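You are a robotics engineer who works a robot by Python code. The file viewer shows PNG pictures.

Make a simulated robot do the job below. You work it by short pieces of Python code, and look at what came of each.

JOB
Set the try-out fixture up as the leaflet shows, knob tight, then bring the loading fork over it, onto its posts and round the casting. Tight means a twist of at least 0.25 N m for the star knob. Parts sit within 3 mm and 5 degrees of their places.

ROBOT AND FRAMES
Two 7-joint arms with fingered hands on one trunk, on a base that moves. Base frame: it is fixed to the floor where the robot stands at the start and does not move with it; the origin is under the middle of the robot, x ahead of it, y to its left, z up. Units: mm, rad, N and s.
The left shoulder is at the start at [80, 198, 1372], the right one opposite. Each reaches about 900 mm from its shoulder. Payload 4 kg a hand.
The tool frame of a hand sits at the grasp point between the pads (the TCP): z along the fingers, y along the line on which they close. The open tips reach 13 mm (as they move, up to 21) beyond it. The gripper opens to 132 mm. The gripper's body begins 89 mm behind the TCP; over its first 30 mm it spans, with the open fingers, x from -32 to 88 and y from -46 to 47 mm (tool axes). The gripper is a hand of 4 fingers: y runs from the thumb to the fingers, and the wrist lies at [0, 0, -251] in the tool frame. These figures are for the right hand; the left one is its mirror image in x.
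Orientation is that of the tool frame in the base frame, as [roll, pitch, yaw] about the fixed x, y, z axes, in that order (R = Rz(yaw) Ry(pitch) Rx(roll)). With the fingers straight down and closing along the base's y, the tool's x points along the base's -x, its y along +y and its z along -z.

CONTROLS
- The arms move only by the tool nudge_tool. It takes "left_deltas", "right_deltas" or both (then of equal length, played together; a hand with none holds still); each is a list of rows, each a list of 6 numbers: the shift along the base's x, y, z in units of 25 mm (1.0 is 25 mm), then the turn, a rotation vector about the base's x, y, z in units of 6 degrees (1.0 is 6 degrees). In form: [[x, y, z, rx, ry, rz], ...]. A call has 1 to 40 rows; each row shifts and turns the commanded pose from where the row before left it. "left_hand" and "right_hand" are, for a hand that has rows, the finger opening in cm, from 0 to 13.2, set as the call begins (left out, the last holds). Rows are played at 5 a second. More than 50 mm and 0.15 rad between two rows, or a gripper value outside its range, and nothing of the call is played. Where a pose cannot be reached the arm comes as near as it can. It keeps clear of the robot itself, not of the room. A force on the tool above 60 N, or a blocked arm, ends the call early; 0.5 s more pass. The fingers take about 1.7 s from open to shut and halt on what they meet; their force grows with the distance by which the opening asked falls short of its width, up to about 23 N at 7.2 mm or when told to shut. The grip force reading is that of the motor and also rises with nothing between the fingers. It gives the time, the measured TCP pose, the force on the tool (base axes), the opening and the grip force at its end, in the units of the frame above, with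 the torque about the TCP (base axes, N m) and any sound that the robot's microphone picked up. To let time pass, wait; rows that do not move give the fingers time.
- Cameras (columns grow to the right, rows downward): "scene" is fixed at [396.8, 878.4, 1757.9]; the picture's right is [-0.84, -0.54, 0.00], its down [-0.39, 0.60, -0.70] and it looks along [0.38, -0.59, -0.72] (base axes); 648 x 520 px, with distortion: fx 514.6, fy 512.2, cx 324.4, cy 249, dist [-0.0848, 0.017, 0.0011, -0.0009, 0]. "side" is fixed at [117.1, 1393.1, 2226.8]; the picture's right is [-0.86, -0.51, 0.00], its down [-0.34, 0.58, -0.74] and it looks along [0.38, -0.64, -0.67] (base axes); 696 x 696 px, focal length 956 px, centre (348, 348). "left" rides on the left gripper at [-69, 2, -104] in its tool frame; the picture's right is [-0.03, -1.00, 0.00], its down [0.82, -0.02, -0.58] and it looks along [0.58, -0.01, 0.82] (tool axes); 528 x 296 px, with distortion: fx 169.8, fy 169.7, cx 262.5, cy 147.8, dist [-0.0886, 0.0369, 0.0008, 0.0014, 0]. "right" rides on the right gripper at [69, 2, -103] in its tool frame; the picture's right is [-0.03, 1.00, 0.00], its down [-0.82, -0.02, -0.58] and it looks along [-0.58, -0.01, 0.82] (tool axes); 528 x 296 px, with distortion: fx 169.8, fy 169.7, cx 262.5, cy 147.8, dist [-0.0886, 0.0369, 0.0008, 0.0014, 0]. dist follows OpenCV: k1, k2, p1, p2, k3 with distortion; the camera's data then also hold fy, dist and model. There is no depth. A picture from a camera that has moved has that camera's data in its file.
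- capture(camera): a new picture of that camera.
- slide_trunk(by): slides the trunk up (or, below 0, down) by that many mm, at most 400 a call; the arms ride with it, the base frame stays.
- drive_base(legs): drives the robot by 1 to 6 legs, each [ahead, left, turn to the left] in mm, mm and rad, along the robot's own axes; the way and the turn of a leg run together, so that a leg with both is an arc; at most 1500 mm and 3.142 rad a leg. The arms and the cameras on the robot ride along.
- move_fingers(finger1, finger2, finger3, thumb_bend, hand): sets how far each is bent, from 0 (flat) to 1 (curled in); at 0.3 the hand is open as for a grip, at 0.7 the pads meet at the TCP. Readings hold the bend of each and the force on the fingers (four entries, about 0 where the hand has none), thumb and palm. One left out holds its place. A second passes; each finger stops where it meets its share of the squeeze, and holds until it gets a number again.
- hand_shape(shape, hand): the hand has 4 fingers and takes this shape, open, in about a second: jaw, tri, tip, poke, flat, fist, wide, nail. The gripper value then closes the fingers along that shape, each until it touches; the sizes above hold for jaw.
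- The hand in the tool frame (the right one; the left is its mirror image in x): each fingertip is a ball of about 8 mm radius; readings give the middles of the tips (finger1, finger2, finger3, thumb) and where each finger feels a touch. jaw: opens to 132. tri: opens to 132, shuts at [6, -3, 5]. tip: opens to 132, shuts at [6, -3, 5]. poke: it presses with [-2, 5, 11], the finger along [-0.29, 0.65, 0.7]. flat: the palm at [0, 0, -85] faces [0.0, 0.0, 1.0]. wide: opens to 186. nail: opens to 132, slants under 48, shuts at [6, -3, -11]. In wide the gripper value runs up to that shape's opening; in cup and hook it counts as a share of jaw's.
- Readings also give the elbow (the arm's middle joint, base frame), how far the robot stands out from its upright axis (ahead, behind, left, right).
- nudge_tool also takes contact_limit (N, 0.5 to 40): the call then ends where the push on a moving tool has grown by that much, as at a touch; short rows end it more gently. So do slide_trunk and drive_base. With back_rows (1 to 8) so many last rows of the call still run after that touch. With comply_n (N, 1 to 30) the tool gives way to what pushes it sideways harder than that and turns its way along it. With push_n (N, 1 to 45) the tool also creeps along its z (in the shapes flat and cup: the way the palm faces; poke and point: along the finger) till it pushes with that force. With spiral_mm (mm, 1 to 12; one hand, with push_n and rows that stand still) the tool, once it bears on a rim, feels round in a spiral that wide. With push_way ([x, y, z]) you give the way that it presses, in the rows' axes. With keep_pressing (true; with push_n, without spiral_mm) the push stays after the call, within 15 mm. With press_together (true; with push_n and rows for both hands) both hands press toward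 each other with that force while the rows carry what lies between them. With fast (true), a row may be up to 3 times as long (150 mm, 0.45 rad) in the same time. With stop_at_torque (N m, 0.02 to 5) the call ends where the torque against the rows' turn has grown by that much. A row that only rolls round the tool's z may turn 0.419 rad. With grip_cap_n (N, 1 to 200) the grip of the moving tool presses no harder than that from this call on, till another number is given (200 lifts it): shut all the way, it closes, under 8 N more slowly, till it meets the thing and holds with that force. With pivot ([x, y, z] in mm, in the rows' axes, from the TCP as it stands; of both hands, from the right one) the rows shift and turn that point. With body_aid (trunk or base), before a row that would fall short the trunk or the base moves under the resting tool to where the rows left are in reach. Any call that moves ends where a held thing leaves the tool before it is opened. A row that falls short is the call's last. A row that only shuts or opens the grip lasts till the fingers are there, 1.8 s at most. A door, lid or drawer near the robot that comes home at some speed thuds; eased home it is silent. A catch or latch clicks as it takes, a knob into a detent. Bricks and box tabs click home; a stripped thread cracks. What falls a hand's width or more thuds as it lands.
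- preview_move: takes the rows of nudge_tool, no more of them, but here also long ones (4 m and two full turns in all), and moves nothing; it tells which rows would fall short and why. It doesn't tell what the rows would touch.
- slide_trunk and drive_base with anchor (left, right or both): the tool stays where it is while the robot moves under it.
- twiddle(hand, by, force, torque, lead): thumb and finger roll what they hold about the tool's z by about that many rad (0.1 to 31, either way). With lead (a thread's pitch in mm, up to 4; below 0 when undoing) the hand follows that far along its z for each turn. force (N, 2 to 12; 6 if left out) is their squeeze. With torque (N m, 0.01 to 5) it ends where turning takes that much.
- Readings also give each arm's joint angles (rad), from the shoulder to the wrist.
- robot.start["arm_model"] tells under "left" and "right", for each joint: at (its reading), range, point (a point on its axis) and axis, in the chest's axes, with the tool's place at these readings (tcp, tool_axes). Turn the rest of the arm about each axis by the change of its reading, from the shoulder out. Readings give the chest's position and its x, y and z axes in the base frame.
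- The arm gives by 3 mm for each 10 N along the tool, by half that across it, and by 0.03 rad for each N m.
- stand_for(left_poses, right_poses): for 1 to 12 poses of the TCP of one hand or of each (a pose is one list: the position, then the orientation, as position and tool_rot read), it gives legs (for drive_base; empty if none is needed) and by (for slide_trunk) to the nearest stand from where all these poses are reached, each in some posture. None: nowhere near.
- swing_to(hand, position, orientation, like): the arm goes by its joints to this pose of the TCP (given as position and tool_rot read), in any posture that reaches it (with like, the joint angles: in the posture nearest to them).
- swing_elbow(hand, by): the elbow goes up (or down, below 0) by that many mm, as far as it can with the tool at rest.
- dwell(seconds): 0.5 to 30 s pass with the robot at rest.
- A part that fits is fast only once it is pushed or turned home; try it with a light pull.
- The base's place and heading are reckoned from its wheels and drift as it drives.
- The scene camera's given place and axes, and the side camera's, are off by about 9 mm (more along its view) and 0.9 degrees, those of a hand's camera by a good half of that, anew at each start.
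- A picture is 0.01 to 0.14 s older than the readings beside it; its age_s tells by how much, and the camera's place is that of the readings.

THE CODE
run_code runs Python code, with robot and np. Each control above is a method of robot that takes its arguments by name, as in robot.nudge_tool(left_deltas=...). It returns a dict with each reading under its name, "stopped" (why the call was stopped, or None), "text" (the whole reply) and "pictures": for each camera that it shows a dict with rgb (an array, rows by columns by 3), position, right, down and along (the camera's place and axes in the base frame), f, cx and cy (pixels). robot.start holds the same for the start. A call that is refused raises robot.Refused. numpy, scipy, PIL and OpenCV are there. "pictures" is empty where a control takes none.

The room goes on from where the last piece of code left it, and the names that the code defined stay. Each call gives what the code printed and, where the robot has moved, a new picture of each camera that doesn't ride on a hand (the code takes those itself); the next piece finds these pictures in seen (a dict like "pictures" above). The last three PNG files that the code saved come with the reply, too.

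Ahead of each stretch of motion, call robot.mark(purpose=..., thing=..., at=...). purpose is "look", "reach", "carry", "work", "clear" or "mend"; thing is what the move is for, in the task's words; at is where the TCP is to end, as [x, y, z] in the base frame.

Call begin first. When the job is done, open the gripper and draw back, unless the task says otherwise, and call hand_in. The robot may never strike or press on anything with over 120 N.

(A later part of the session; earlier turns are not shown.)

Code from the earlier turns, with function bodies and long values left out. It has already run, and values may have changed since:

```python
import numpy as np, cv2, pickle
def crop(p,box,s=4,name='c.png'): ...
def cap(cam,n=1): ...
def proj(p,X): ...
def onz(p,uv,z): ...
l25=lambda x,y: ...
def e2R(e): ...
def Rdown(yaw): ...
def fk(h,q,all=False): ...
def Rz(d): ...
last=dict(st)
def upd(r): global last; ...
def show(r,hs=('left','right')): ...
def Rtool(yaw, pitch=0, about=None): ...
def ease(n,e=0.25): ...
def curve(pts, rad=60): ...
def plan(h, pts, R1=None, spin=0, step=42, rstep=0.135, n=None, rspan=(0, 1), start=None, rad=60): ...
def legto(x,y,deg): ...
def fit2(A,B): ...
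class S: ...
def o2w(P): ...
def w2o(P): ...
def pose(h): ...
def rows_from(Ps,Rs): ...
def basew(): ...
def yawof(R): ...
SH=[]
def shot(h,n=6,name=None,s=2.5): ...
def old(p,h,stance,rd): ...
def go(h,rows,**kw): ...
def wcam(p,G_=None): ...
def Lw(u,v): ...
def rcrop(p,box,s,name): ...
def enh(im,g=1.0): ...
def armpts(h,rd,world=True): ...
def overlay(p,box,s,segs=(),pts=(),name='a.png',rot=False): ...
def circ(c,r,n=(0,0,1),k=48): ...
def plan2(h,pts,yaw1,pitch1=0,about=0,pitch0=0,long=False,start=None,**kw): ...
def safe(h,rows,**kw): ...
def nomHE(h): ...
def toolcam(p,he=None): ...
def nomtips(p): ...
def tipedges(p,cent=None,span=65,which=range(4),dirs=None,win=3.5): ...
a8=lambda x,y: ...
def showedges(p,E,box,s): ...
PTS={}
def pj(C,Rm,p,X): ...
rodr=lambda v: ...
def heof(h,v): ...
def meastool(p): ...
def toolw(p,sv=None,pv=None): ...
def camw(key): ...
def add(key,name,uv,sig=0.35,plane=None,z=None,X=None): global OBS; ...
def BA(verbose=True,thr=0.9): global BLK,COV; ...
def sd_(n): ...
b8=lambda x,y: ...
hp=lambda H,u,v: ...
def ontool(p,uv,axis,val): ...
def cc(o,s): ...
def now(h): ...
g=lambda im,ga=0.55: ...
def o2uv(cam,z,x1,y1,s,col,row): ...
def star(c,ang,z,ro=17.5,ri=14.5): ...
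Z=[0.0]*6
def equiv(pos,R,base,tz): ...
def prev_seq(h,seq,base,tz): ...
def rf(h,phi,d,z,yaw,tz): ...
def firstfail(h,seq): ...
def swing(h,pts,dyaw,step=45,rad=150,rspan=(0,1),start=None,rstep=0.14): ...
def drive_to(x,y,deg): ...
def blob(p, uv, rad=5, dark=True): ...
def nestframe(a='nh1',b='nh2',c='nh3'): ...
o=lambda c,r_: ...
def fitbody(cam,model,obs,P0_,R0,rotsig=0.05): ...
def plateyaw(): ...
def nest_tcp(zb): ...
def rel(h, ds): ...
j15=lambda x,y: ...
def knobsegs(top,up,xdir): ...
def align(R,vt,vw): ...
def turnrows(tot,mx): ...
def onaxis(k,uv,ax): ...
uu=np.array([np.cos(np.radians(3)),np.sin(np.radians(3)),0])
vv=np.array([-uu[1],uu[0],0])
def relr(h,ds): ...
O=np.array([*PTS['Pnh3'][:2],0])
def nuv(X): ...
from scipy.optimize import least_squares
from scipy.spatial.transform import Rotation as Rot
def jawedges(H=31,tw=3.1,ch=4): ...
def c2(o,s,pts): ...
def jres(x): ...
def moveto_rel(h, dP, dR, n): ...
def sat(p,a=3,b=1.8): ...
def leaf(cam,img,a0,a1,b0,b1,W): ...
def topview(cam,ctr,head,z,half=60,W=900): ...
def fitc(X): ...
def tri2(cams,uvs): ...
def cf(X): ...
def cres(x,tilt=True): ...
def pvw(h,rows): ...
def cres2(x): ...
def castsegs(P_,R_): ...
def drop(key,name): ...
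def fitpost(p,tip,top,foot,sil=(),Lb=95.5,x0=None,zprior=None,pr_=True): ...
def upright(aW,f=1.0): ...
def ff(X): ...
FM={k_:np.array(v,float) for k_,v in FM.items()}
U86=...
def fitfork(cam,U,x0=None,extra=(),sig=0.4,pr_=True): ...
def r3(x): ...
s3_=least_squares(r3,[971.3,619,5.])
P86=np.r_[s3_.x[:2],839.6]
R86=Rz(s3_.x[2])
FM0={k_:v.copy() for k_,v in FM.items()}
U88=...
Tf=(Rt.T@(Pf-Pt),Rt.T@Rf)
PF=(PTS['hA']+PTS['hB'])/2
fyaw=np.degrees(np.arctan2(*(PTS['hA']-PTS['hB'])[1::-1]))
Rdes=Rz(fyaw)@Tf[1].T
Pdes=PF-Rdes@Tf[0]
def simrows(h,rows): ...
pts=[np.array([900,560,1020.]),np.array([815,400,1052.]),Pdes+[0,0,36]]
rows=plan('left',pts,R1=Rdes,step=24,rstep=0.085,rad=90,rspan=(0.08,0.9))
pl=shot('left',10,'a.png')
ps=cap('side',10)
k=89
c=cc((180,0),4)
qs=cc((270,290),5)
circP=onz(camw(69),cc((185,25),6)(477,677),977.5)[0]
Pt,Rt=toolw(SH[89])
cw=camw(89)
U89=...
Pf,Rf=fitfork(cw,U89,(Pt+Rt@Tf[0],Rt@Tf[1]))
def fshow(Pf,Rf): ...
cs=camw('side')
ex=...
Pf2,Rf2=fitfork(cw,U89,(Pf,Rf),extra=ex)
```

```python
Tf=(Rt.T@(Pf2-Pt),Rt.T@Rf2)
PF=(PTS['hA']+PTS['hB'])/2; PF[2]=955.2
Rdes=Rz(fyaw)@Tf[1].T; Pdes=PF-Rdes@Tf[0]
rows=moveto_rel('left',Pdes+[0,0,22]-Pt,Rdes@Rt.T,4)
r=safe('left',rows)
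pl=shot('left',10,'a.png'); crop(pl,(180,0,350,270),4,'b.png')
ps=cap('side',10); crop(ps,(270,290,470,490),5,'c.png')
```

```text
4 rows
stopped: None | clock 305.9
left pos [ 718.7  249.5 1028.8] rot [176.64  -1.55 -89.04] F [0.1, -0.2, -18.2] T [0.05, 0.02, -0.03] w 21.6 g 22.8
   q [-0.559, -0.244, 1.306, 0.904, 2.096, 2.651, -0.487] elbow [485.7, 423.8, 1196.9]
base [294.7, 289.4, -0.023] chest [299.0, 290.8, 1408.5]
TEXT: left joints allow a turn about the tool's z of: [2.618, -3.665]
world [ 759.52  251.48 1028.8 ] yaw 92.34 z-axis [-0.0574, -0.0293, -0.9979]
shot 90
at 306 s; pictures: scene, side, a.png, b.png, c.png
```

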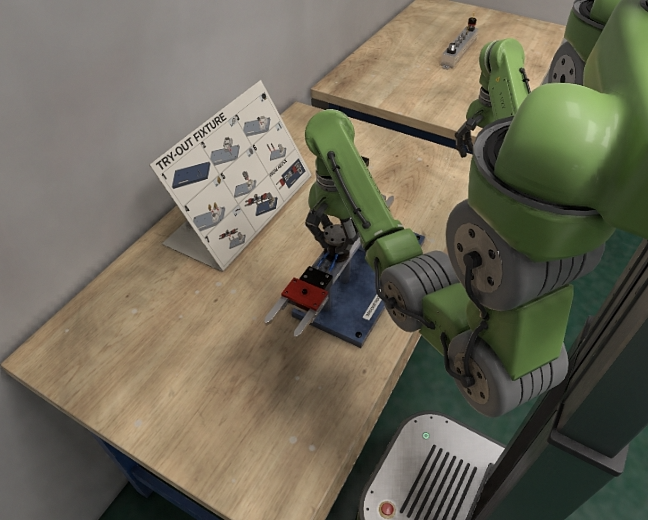

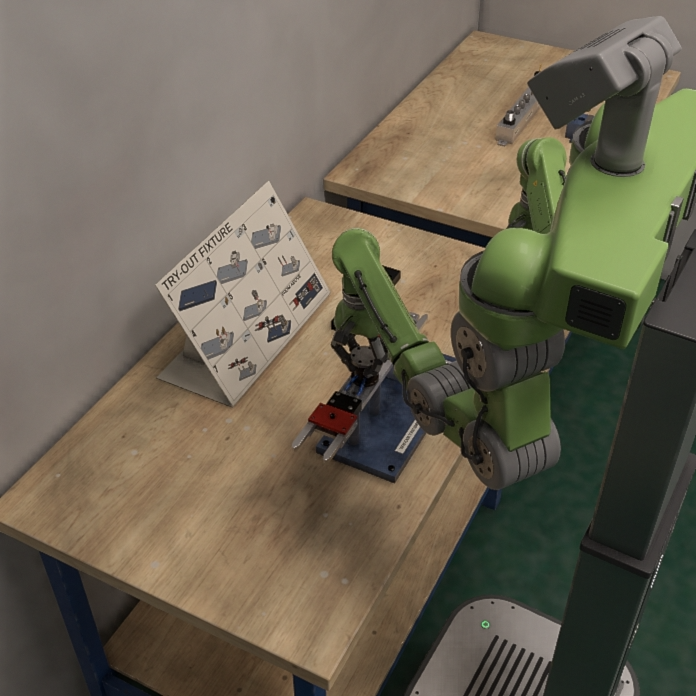

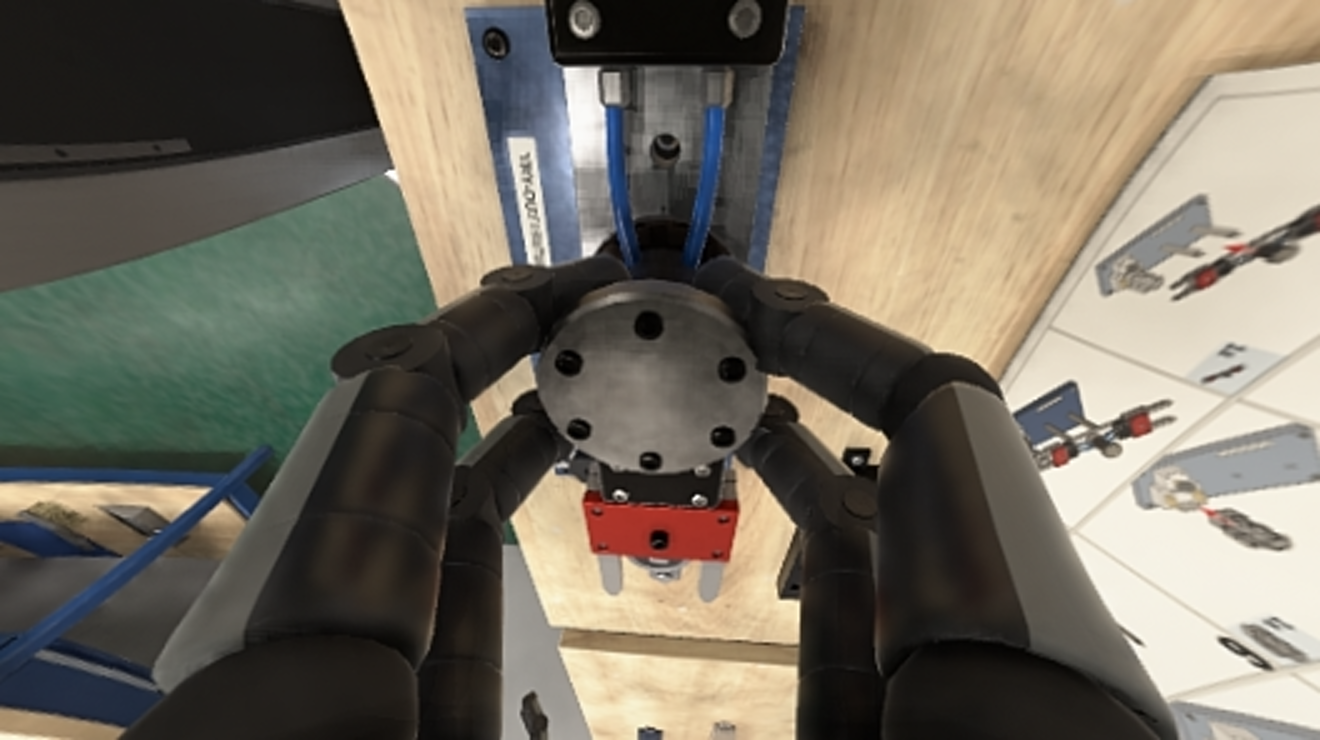

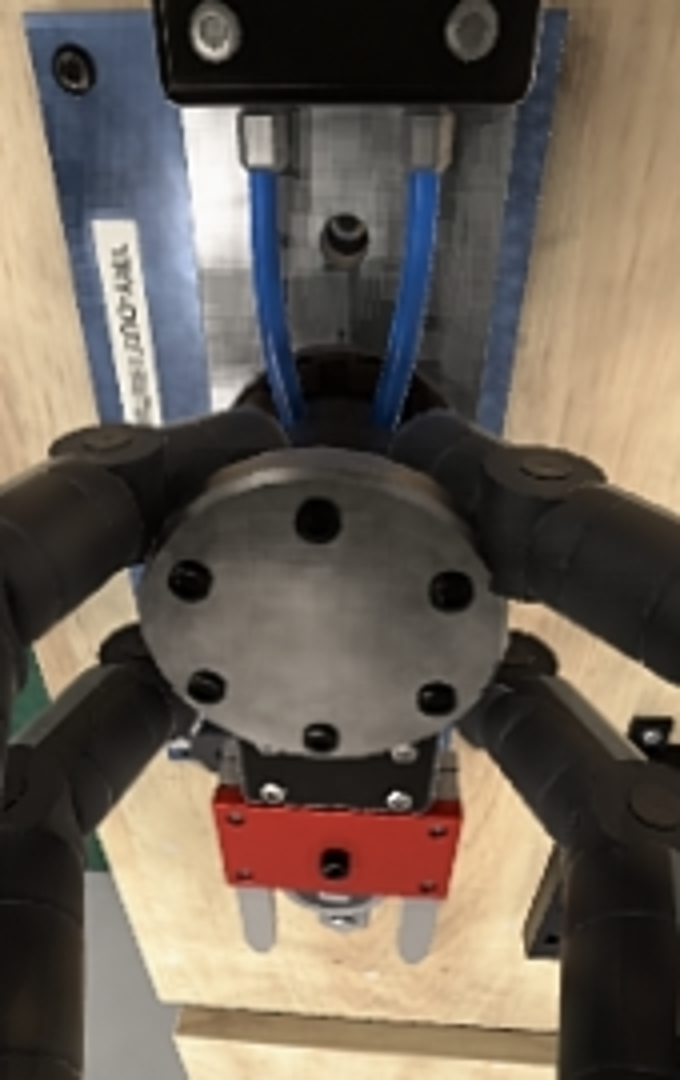

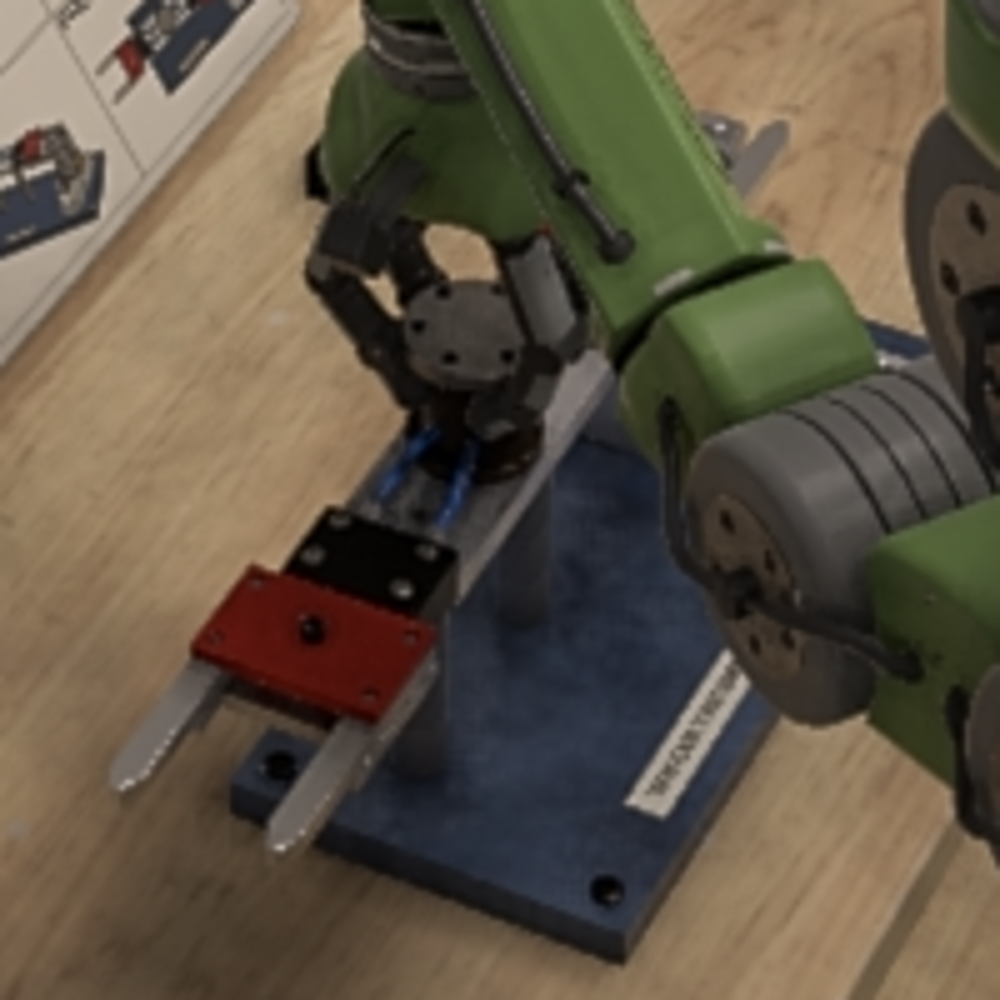

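```python
k=90
add(k,'pc2',c(24,12),0.5); add(k,'pc1',c(569,10),0.5); add(k,'b2',c(73,69),0.5); add(k,'lab1',c(93,221),0.5); add(k,'lab2',c(134,220),0.5); add(k,'L3',l25(1208,75),1.0)
add(89,'s18',l25(769,575),1.5) if False else None
BA(False); Pt,Rt=toolw(SH[90]); cw=camw(90); print(Pt,pose('left')[0],yawof(Rt))
fshow(Pt+Rt@Tf[0],Rt@Tf[1])
ex=[(cs,'fr2',qs(312,629),.5),(cs,'r2b',qs(190,650),.6),(cs,'r2a',qs(375,718),.6),(cs,'r2d',qs(438,626),.6),(cs,'r2c',qs(251,564),.6),(cs,'scrA',qs(428,552),.6),(cs,'scrB',qs(341,521),.6),(cs,'tipL',qs(783,121),.8)]
Pf2,Rf2=fitfork(cw,U89,(Pt+Rt@Tf[0],Rt@Tf[1]),extra=ex,pr_=False); fshow(Pf2,Rf2)
print('circ',nuv(onz(cw,c(342,916),977.5)))
th=np.linspace(0,2*np.pi,25); cir=np.c_[np.cos(th),np.sin(th),0*th]
tube=O+57.7*uu+0.7*vv; tube[2]=977.7
segs=[(tube+21.9*cir)[i:i+2] for i in range(24)]
cw2=dict(cw); cw2['rgb']=pl['rgb']; overlay(cw2,(225,190,305,250),12,segs,name='b.png'); crop(pl,(225,190,305,250),12,'c.png')
pin=PTS['hB'].copy(); pin[2]=966
segs=[(pin+4*cir)[i:i+2] for i in range(24)]+[(Pf2+(np.array([-45,0,z_])+4.5*cir)@Rf2.T)[i:i+2] for i in range(24) for z_ in (0,11)]
overlay(cw2,(250,40,285,78),22,segs,name='a.png')
```

```text
[ 760.06  249.12 1028.1 ] [ 759.52  251.18 1028.8 ] 92.24803431255322
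fork [ 58.4 193.4 976.3] [-0.15  0.    0.17] holes [ 0.6 -1.6] [ 0.9 -1.6] at tube [ 59.1  -1.6 982.3]
fork [ 58.4 193.3 976.2] [-0.17 -0.03  0.19] holes [ 0.5 -1.7] [ 0.9 -1.7] at tube [ 59.2  -1.7 982.4]
circ [ 61.1 -19.4 977.5]
at 306 s; pictures: b.png, c.png, a.png
```

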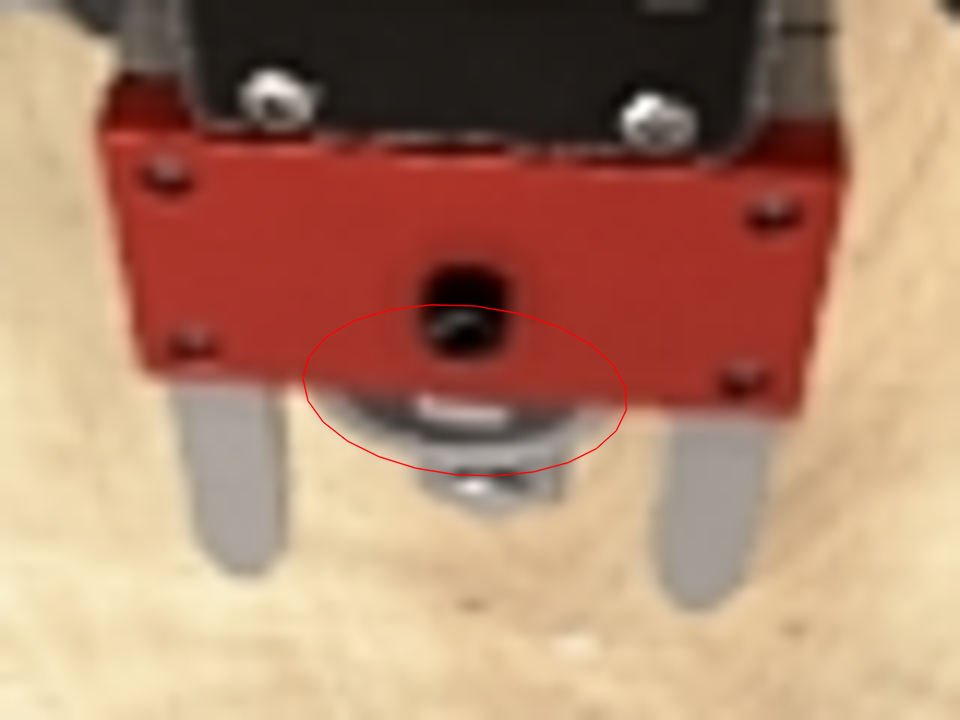

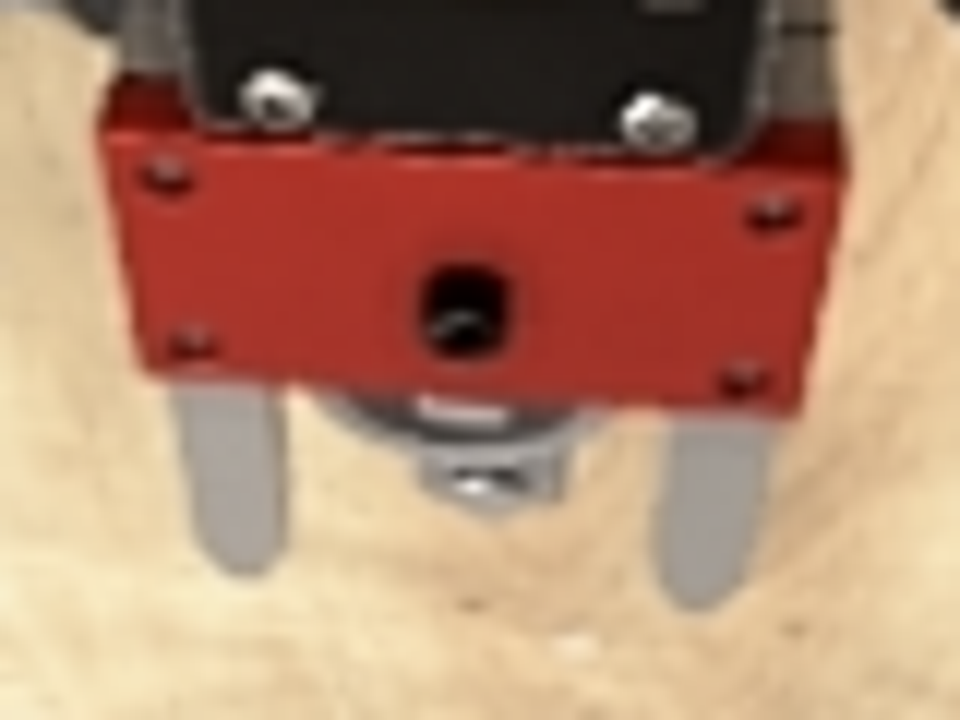

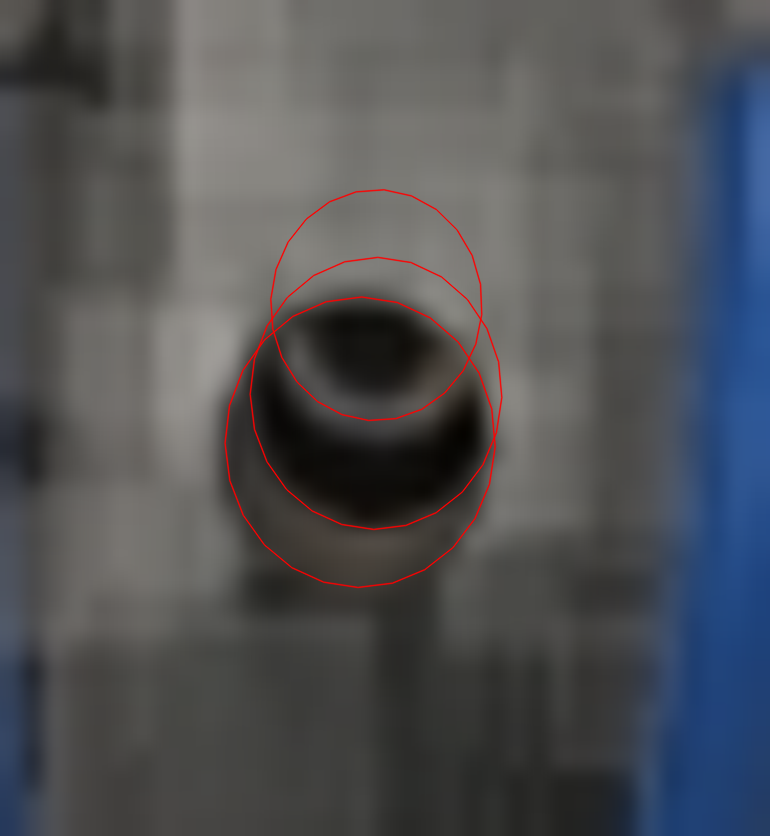

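```python
d=1.1*vv-0.7*uu
rows=relr('left',[[d[0]*.6,d[1]*.6,-1,-0.1],[d[0]*.4,d[1]*.4,-2,-0.1]]+[[0,0,-2.5]]*10)
r=go('left',rows,contact_limit=7)
print(last['left_finger forces'])
pl=shot('left',10,'d.png'); crop(pl,(180,0,350,270),4,'b.png'); crop(pl,(225,190,305,250),12,'a.png')
ps=cap('side',10); crop(ps,(270,290,470,490),5,'c.png')
```

```text
stopped: stopped in row 12 (left hand): the force on the tool changed by as much as was asked; the commanded pose now lies on the row's line, as far along as the tool got | clock 308.9
left pos [ 716.6  249.5 1006.5] rot [176.7   -1.83 -89.04] F [0.9, -1.3, -17.1] T [-0.13, -0.03, -0.04] w 21.3 g 22.5
   q [-0.559, -0.237, 1.215, 0.965, 2.152, 2.587, -0.435] elbow [478.8, 426.2, 1181.2]
base [294.7, 289.4, -0.023] chest [299.0, 290.6, 1408.4]
TEXT: left joints allow a turn about the tool's z of: [2.793, -3.665] | stopped in row 12 (left hand): the force on the tool changed by as much as was asked; the commanded pose now lies on the row's line, as far along as the tool got
world [ 757.42  251.13 1006.5 ] yaw 92.34 z-axis [-0.0562, -0.0343, -0.9978]
[30.6, 28.4, 26.7, 0.0, 25.6, 0.1]
shot 91
at 309 s; pictures: scene, side, b.png, a.png, c.png
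```

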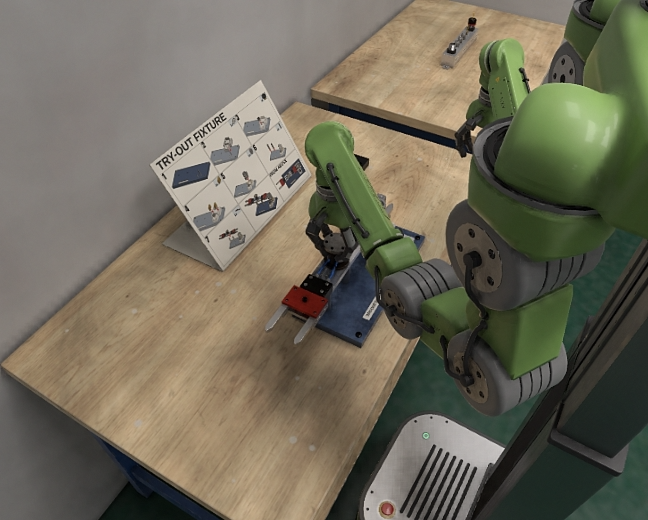

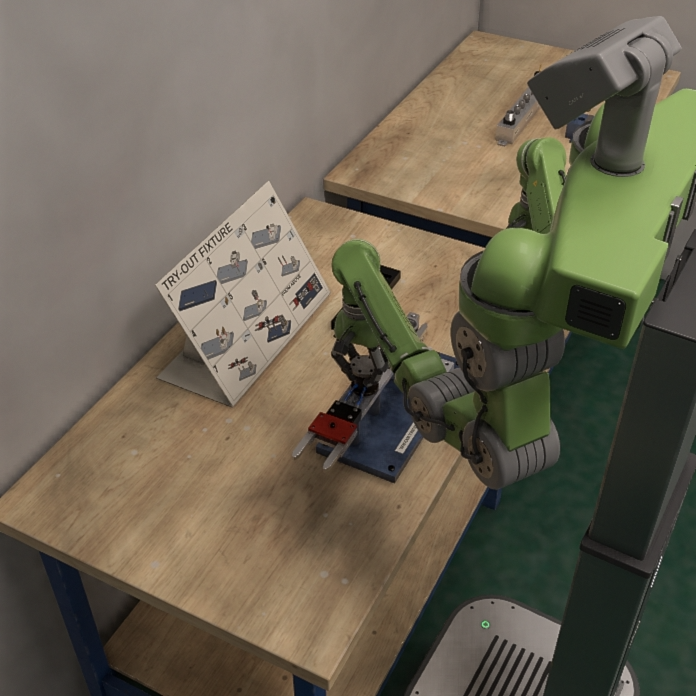

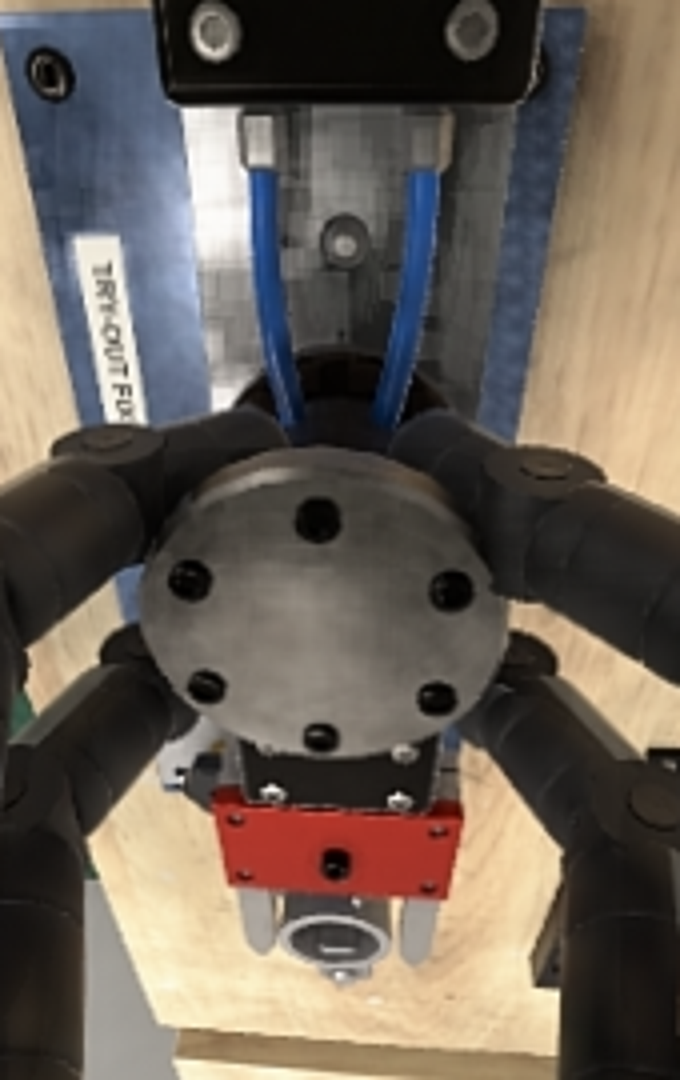

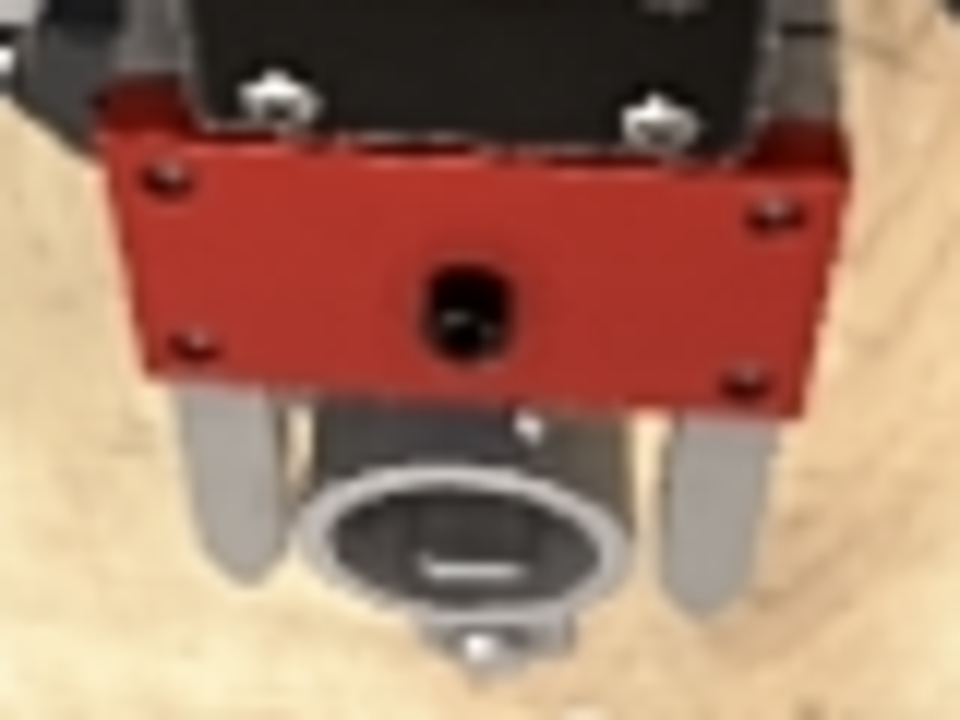

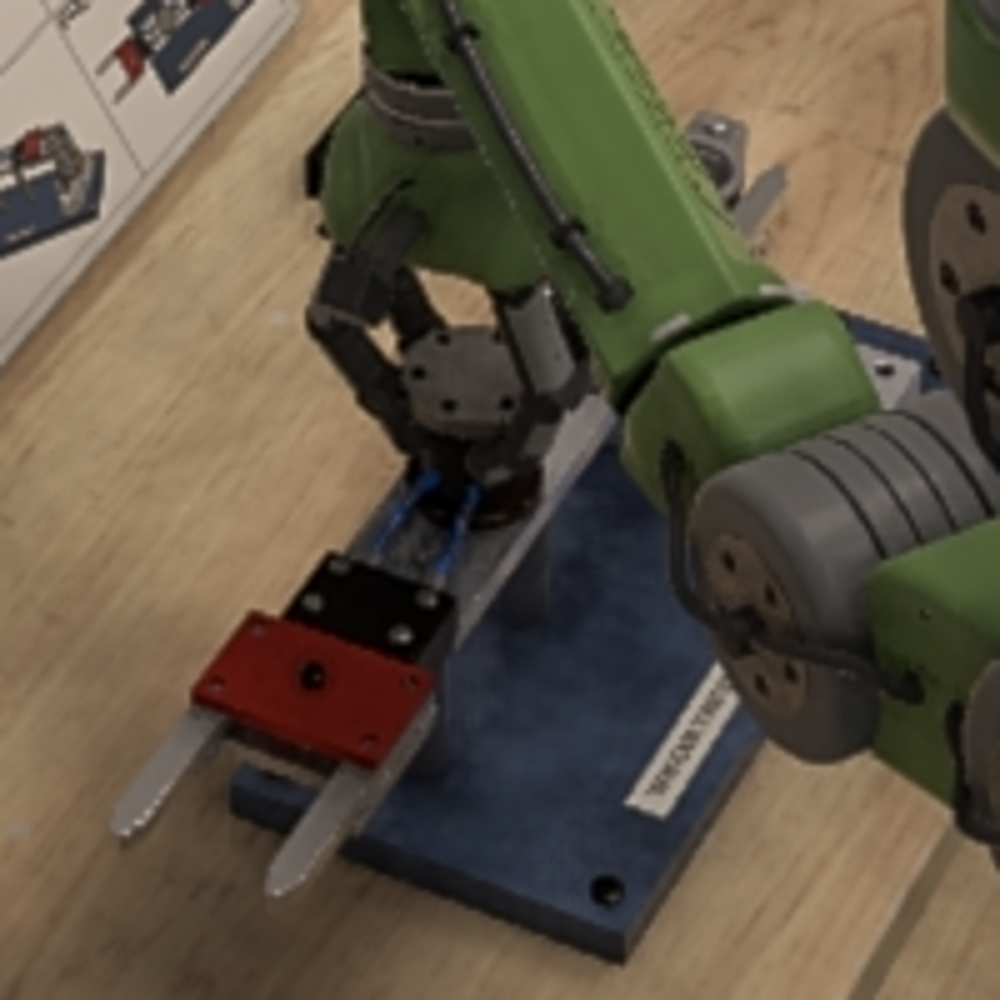

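```python
r=go('left',relr('left',[[0,0,-1.5],[0,0,-1.5],[0,0,-1.0],[0,0,0],[0,0,0]]),contact_limit=19)
print(last['left_mean force'],last['left_finger forces'])
pl=shot('left',10); crop(pl,(180,0,350,270),4,'b.png')
k=len(SH)-1
add(k,'pc1',c(587,8),0.6); add(k,'b2',c(50,74),0.6); add(k,'lab1',c(74,237),0.6); add(k,'lab2',c(120,236),0.6)
```

```text
stopped: None | clock 310.0
left pos [ 717.   249.5 1006.3] rot [176.7   -1.83 -89.04] F [1.7, 0.2, -6.3] T [-0.11, 0.02, -0.08] w 21.3 g 23.4
   q [-0.557, -0.232, 1.208, 0.963, 2.155, 2.581, -0.433] elbow [479.2, 422.2, 1181.4]
base [294.7, 289.4, -0.023] chest [297.7, 291.0, 1409.1]
TEXT: left joints allow a turn about the tool's z of: [2.793, -3.665]
world [ 757.82  251.14 1006.3 ] yaw 92.34 z-axis [-0.0562, -0.0343, -0.9978]
[0.79, 0.31, -7.08] [31.8, 27.4, 27.3, 0.0, 25.1, 0.0]
shot 92
at 310 s; pictures: scene, side, b.png
```

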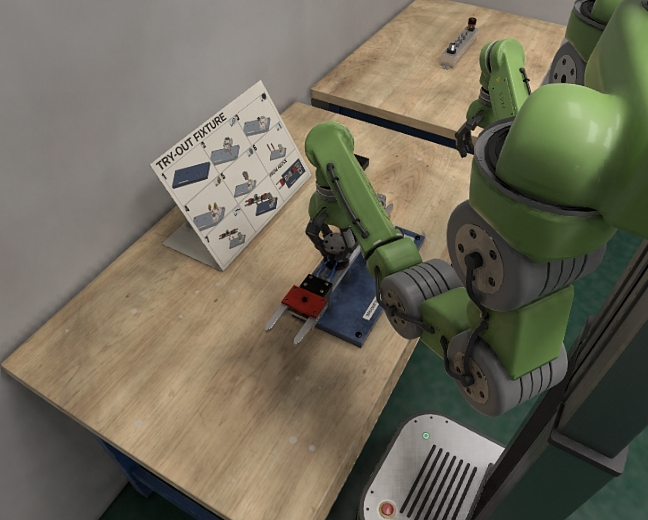

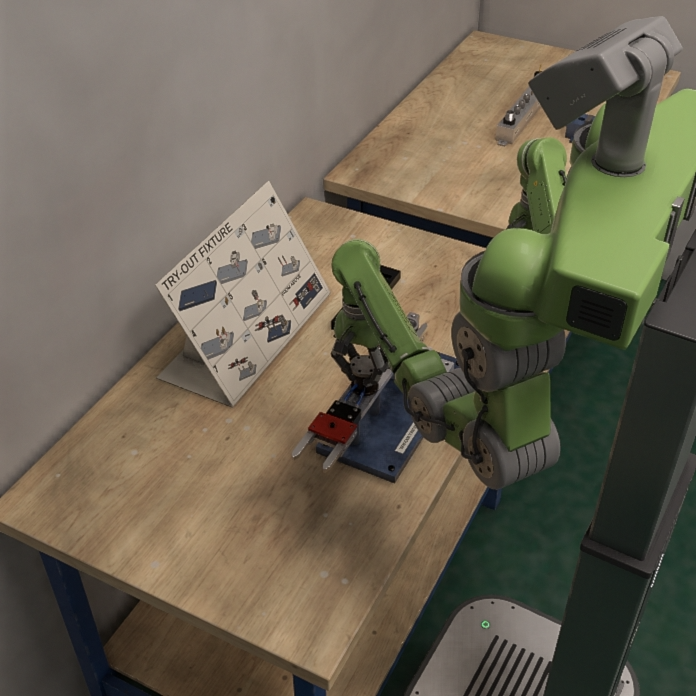

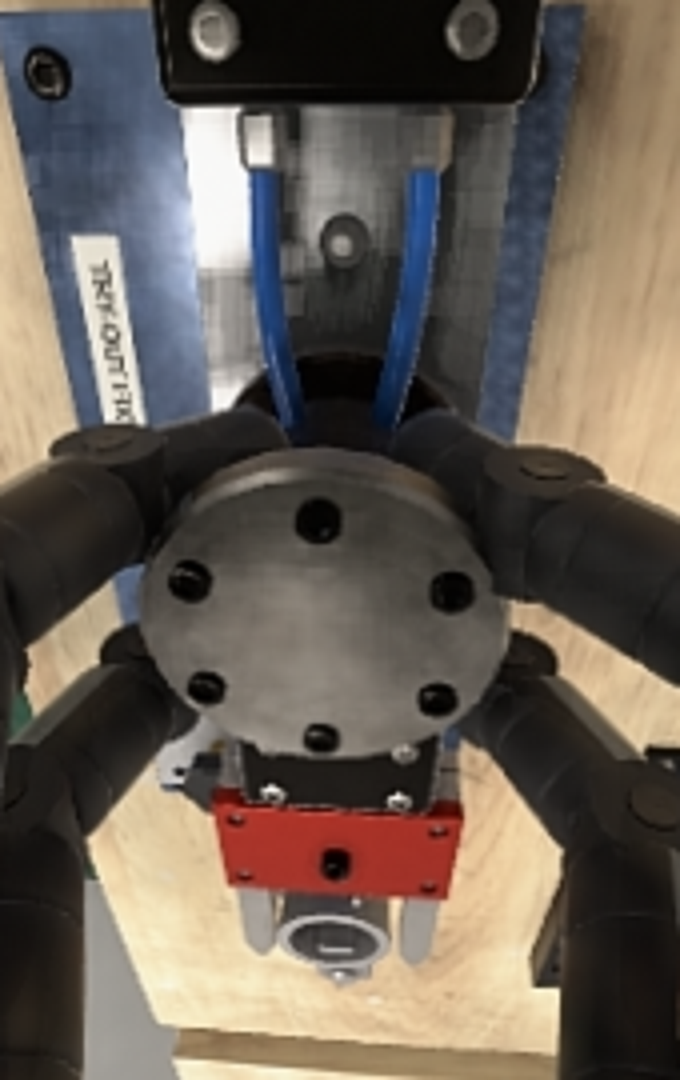

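```python
BA(False); Pt,Rt=toolw(SH[92]); fshow(Pt+Rt@Tf[0],Rt@Tf[1])
r=go('left',relr('left',[[0,0,-1.3],[0,0,-1.0]]))
P0,R0=pose('left')
robot.mark(purpose='clear',thing='loading fork',at=list(map(float,w2o(P0+[0,0,55]))))
r=go('left',[Z]*5,left_hand=8.0)
print(last['left_grip_width'],last['left_finger forces'],last['left_fingertips'])
pl=shot('left',10,'a.png'); crop(pl,(180,0,350,270),4,'b.png')
```

```text
fork [ 57.5 195.5 955. ] [-0.09 -0.17  0.13] holes [-0.4  0.5] [-0.1  0.5] at tube [ 58.    0.6 961.6]
stopped: None | clock 310.6
left pos [ 717.   249.4 1006.1] rot [176.7   -1.83 -89.04] F [1.5, 1.2, 0.3] T [-0.11, 0.03, -0.07] w 21.3 g 23.7
   q [-0.555, -0.229, 1.204, 0.963, 2.157, 2.58, -0.433] elbow [479.0, 422.6, 1182.5]
base [294.7, 289.3, -0.023] chest [296.6, 290.8, 1410.4]
TEXT: left joints allow a turn about the tool's z of: [2.793, -3.665]
world [ 757.71  251.16 1006.1 ] yaw 92.33 z-axis [-0.0562, -0.0343, -0.9978]
stopped: None | clock 314.3
left pos [ 716.   249.1 1006.9] rot [176.41  -1.6  -89.15] F [-0.6, -0.3, 0.2] T [-0.02, -0.01, 0.02] w 78.2 g 0.1
   q [-0.557, -0.229, 1.211, 0.953, 2.149, 2.592, -0.442] elbow [481.4, 420.4, 1185.1]
base [294.7, 289.4, -0.023] chest [296.4, 291.0, 1410.3]
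TEXT: left joints allow a turn about the tool's z of: [2.793, -3.665]
world [ 756.72  250.84 1006.9 ] yaw 92.22 z-axis [-0.0614, -0.0303, -0.9977]
78.2 [0.0, 0.0, 0.1, 0.1, 0.0, 0.0] [[-18.2, 46.5, 4.9], [17.9, 47.0, 4.5], [18.5, -47.8, 4.5], [-17.7, -48.5, 5.4]]
shot 93
at 314 s; pictures: scene, side, a.png, b.png
```

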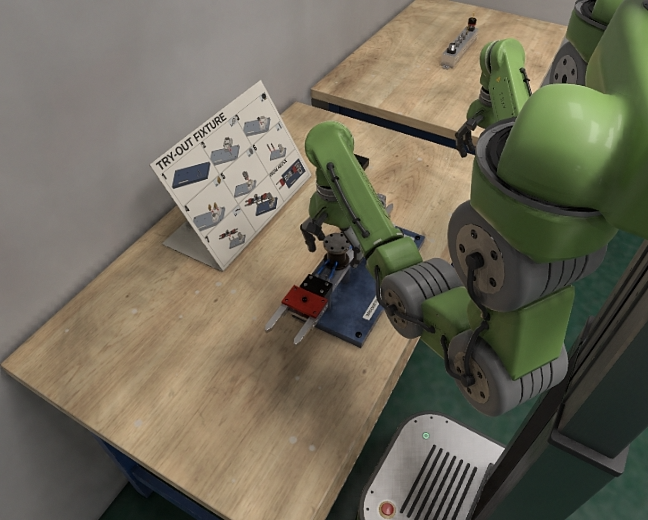

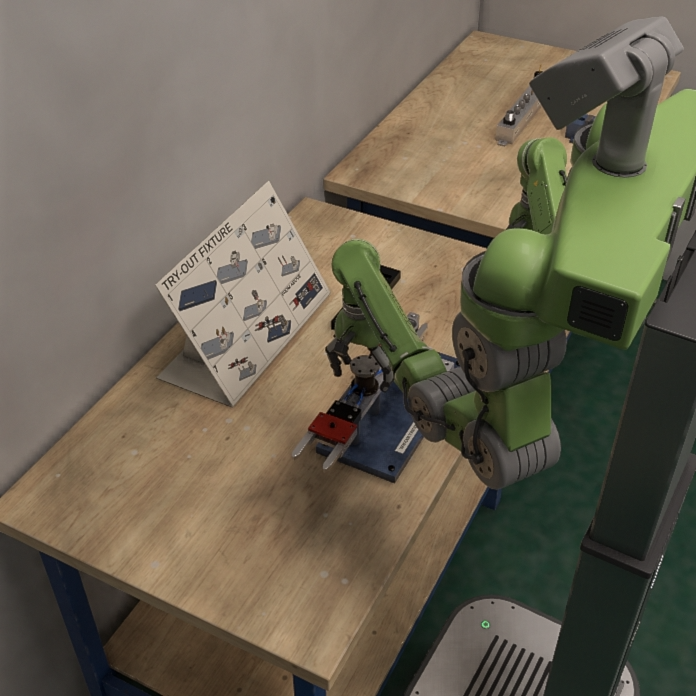

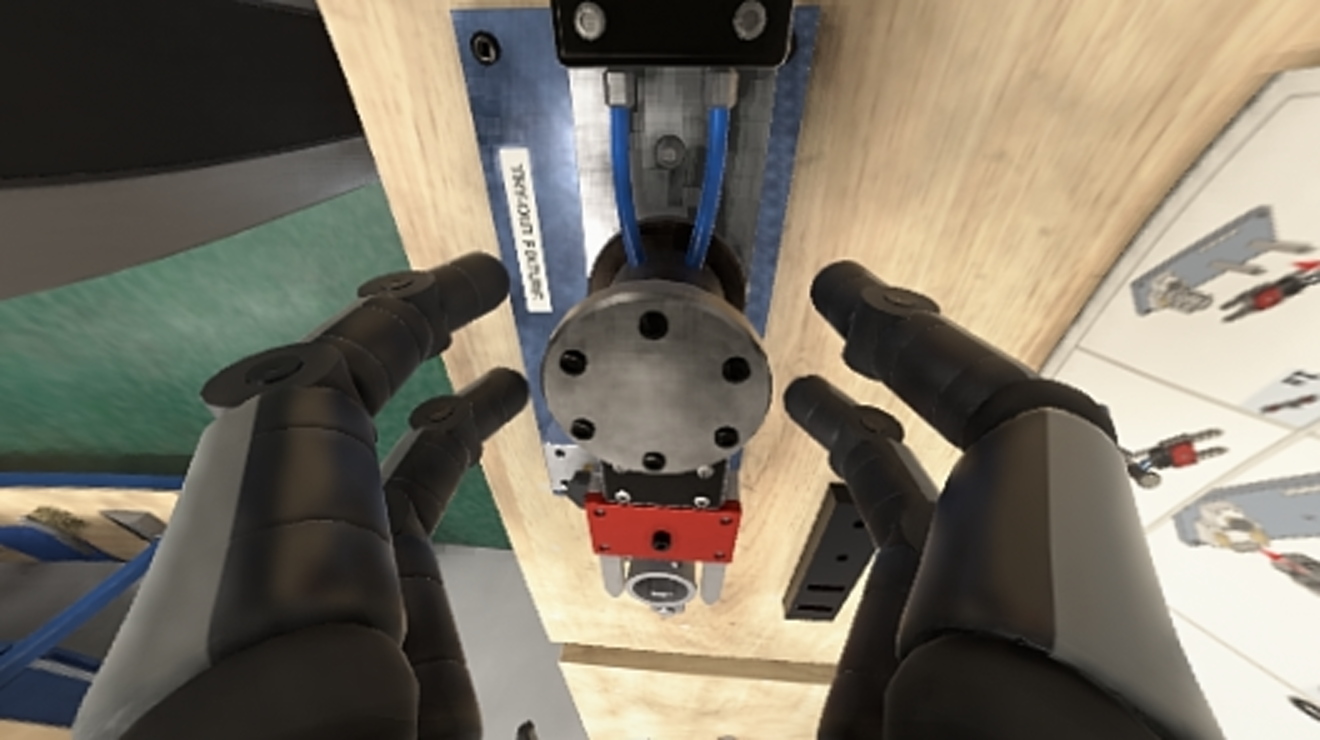

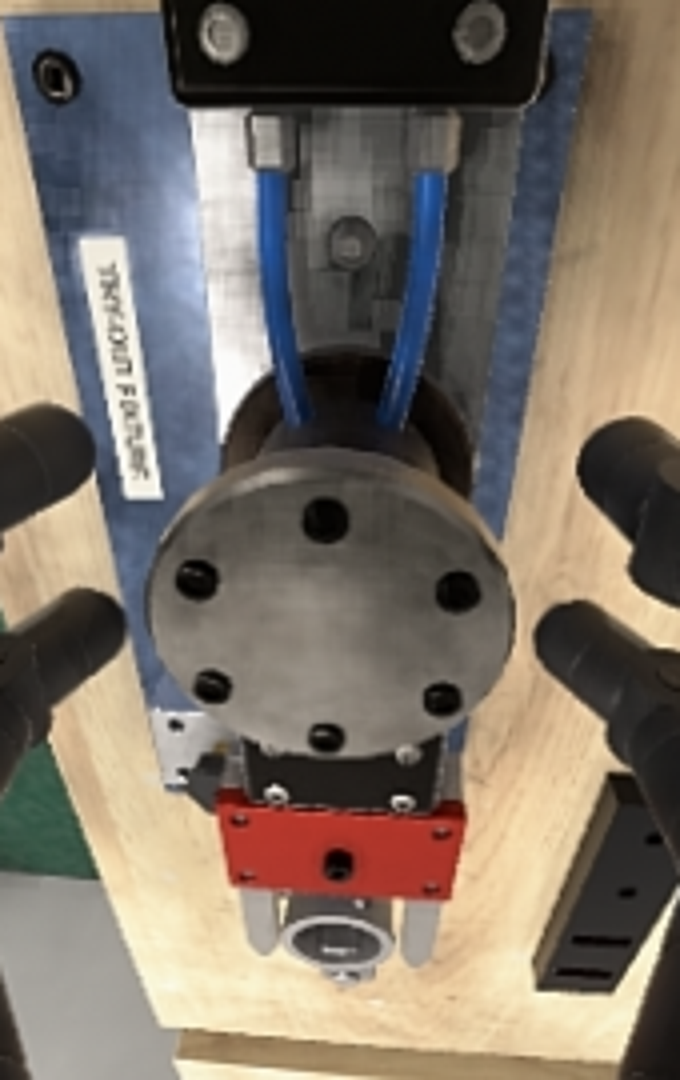

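```python
P0,R0=pose('left')
up=relr('left',[[0,0,6],[0,0,12],[0,0,16],[0,0,16]])
end=np.array([850,520,1062.])
rows=up+plan('left',[end],R1=Rdown(95),start=(P0+[0,0,50],R0),step=38)
robot.mark(purpose='clear',thing='loading fork',at=list(map(float,w2o(end))))
r=safe('left',rows)
pl=shot('left',10,'a.png')
ps=cap('side',12); crop(ps,(270,280,480,500),5,'b.png')
pc=cap('scene',12); crop(pc,(250,170,440,360),5,'c.png')
```

```text
14 rows
stopped: None | clock 318.3
left pos [ 817.4  515.4 1055.4] rot [-179.74   -0.34  -86.75] F [0.1, 0.4, 0.0] T [0.0, 0.01, 0.0] w 78.2 g 0.1
   q [0.091, -0.185, 1.424, 0.723, 2.119, 2.557, -1.035] elbow [517.3, 495.0, 1224.4]
base [294.7, 289.4, -0.023] chest [295.9, 292.8, 1410.5]
TEXT: left joints allow a turn about the tool's z of: [2.094, -4.189]
world [ 851.72  519.49 1055.4 ] yaw 94.62 z-axis [0.0051, -0.0056, -1.0]
shot 94
at 318 s; pictures: scene, side, a.png, b.png, c.png
```

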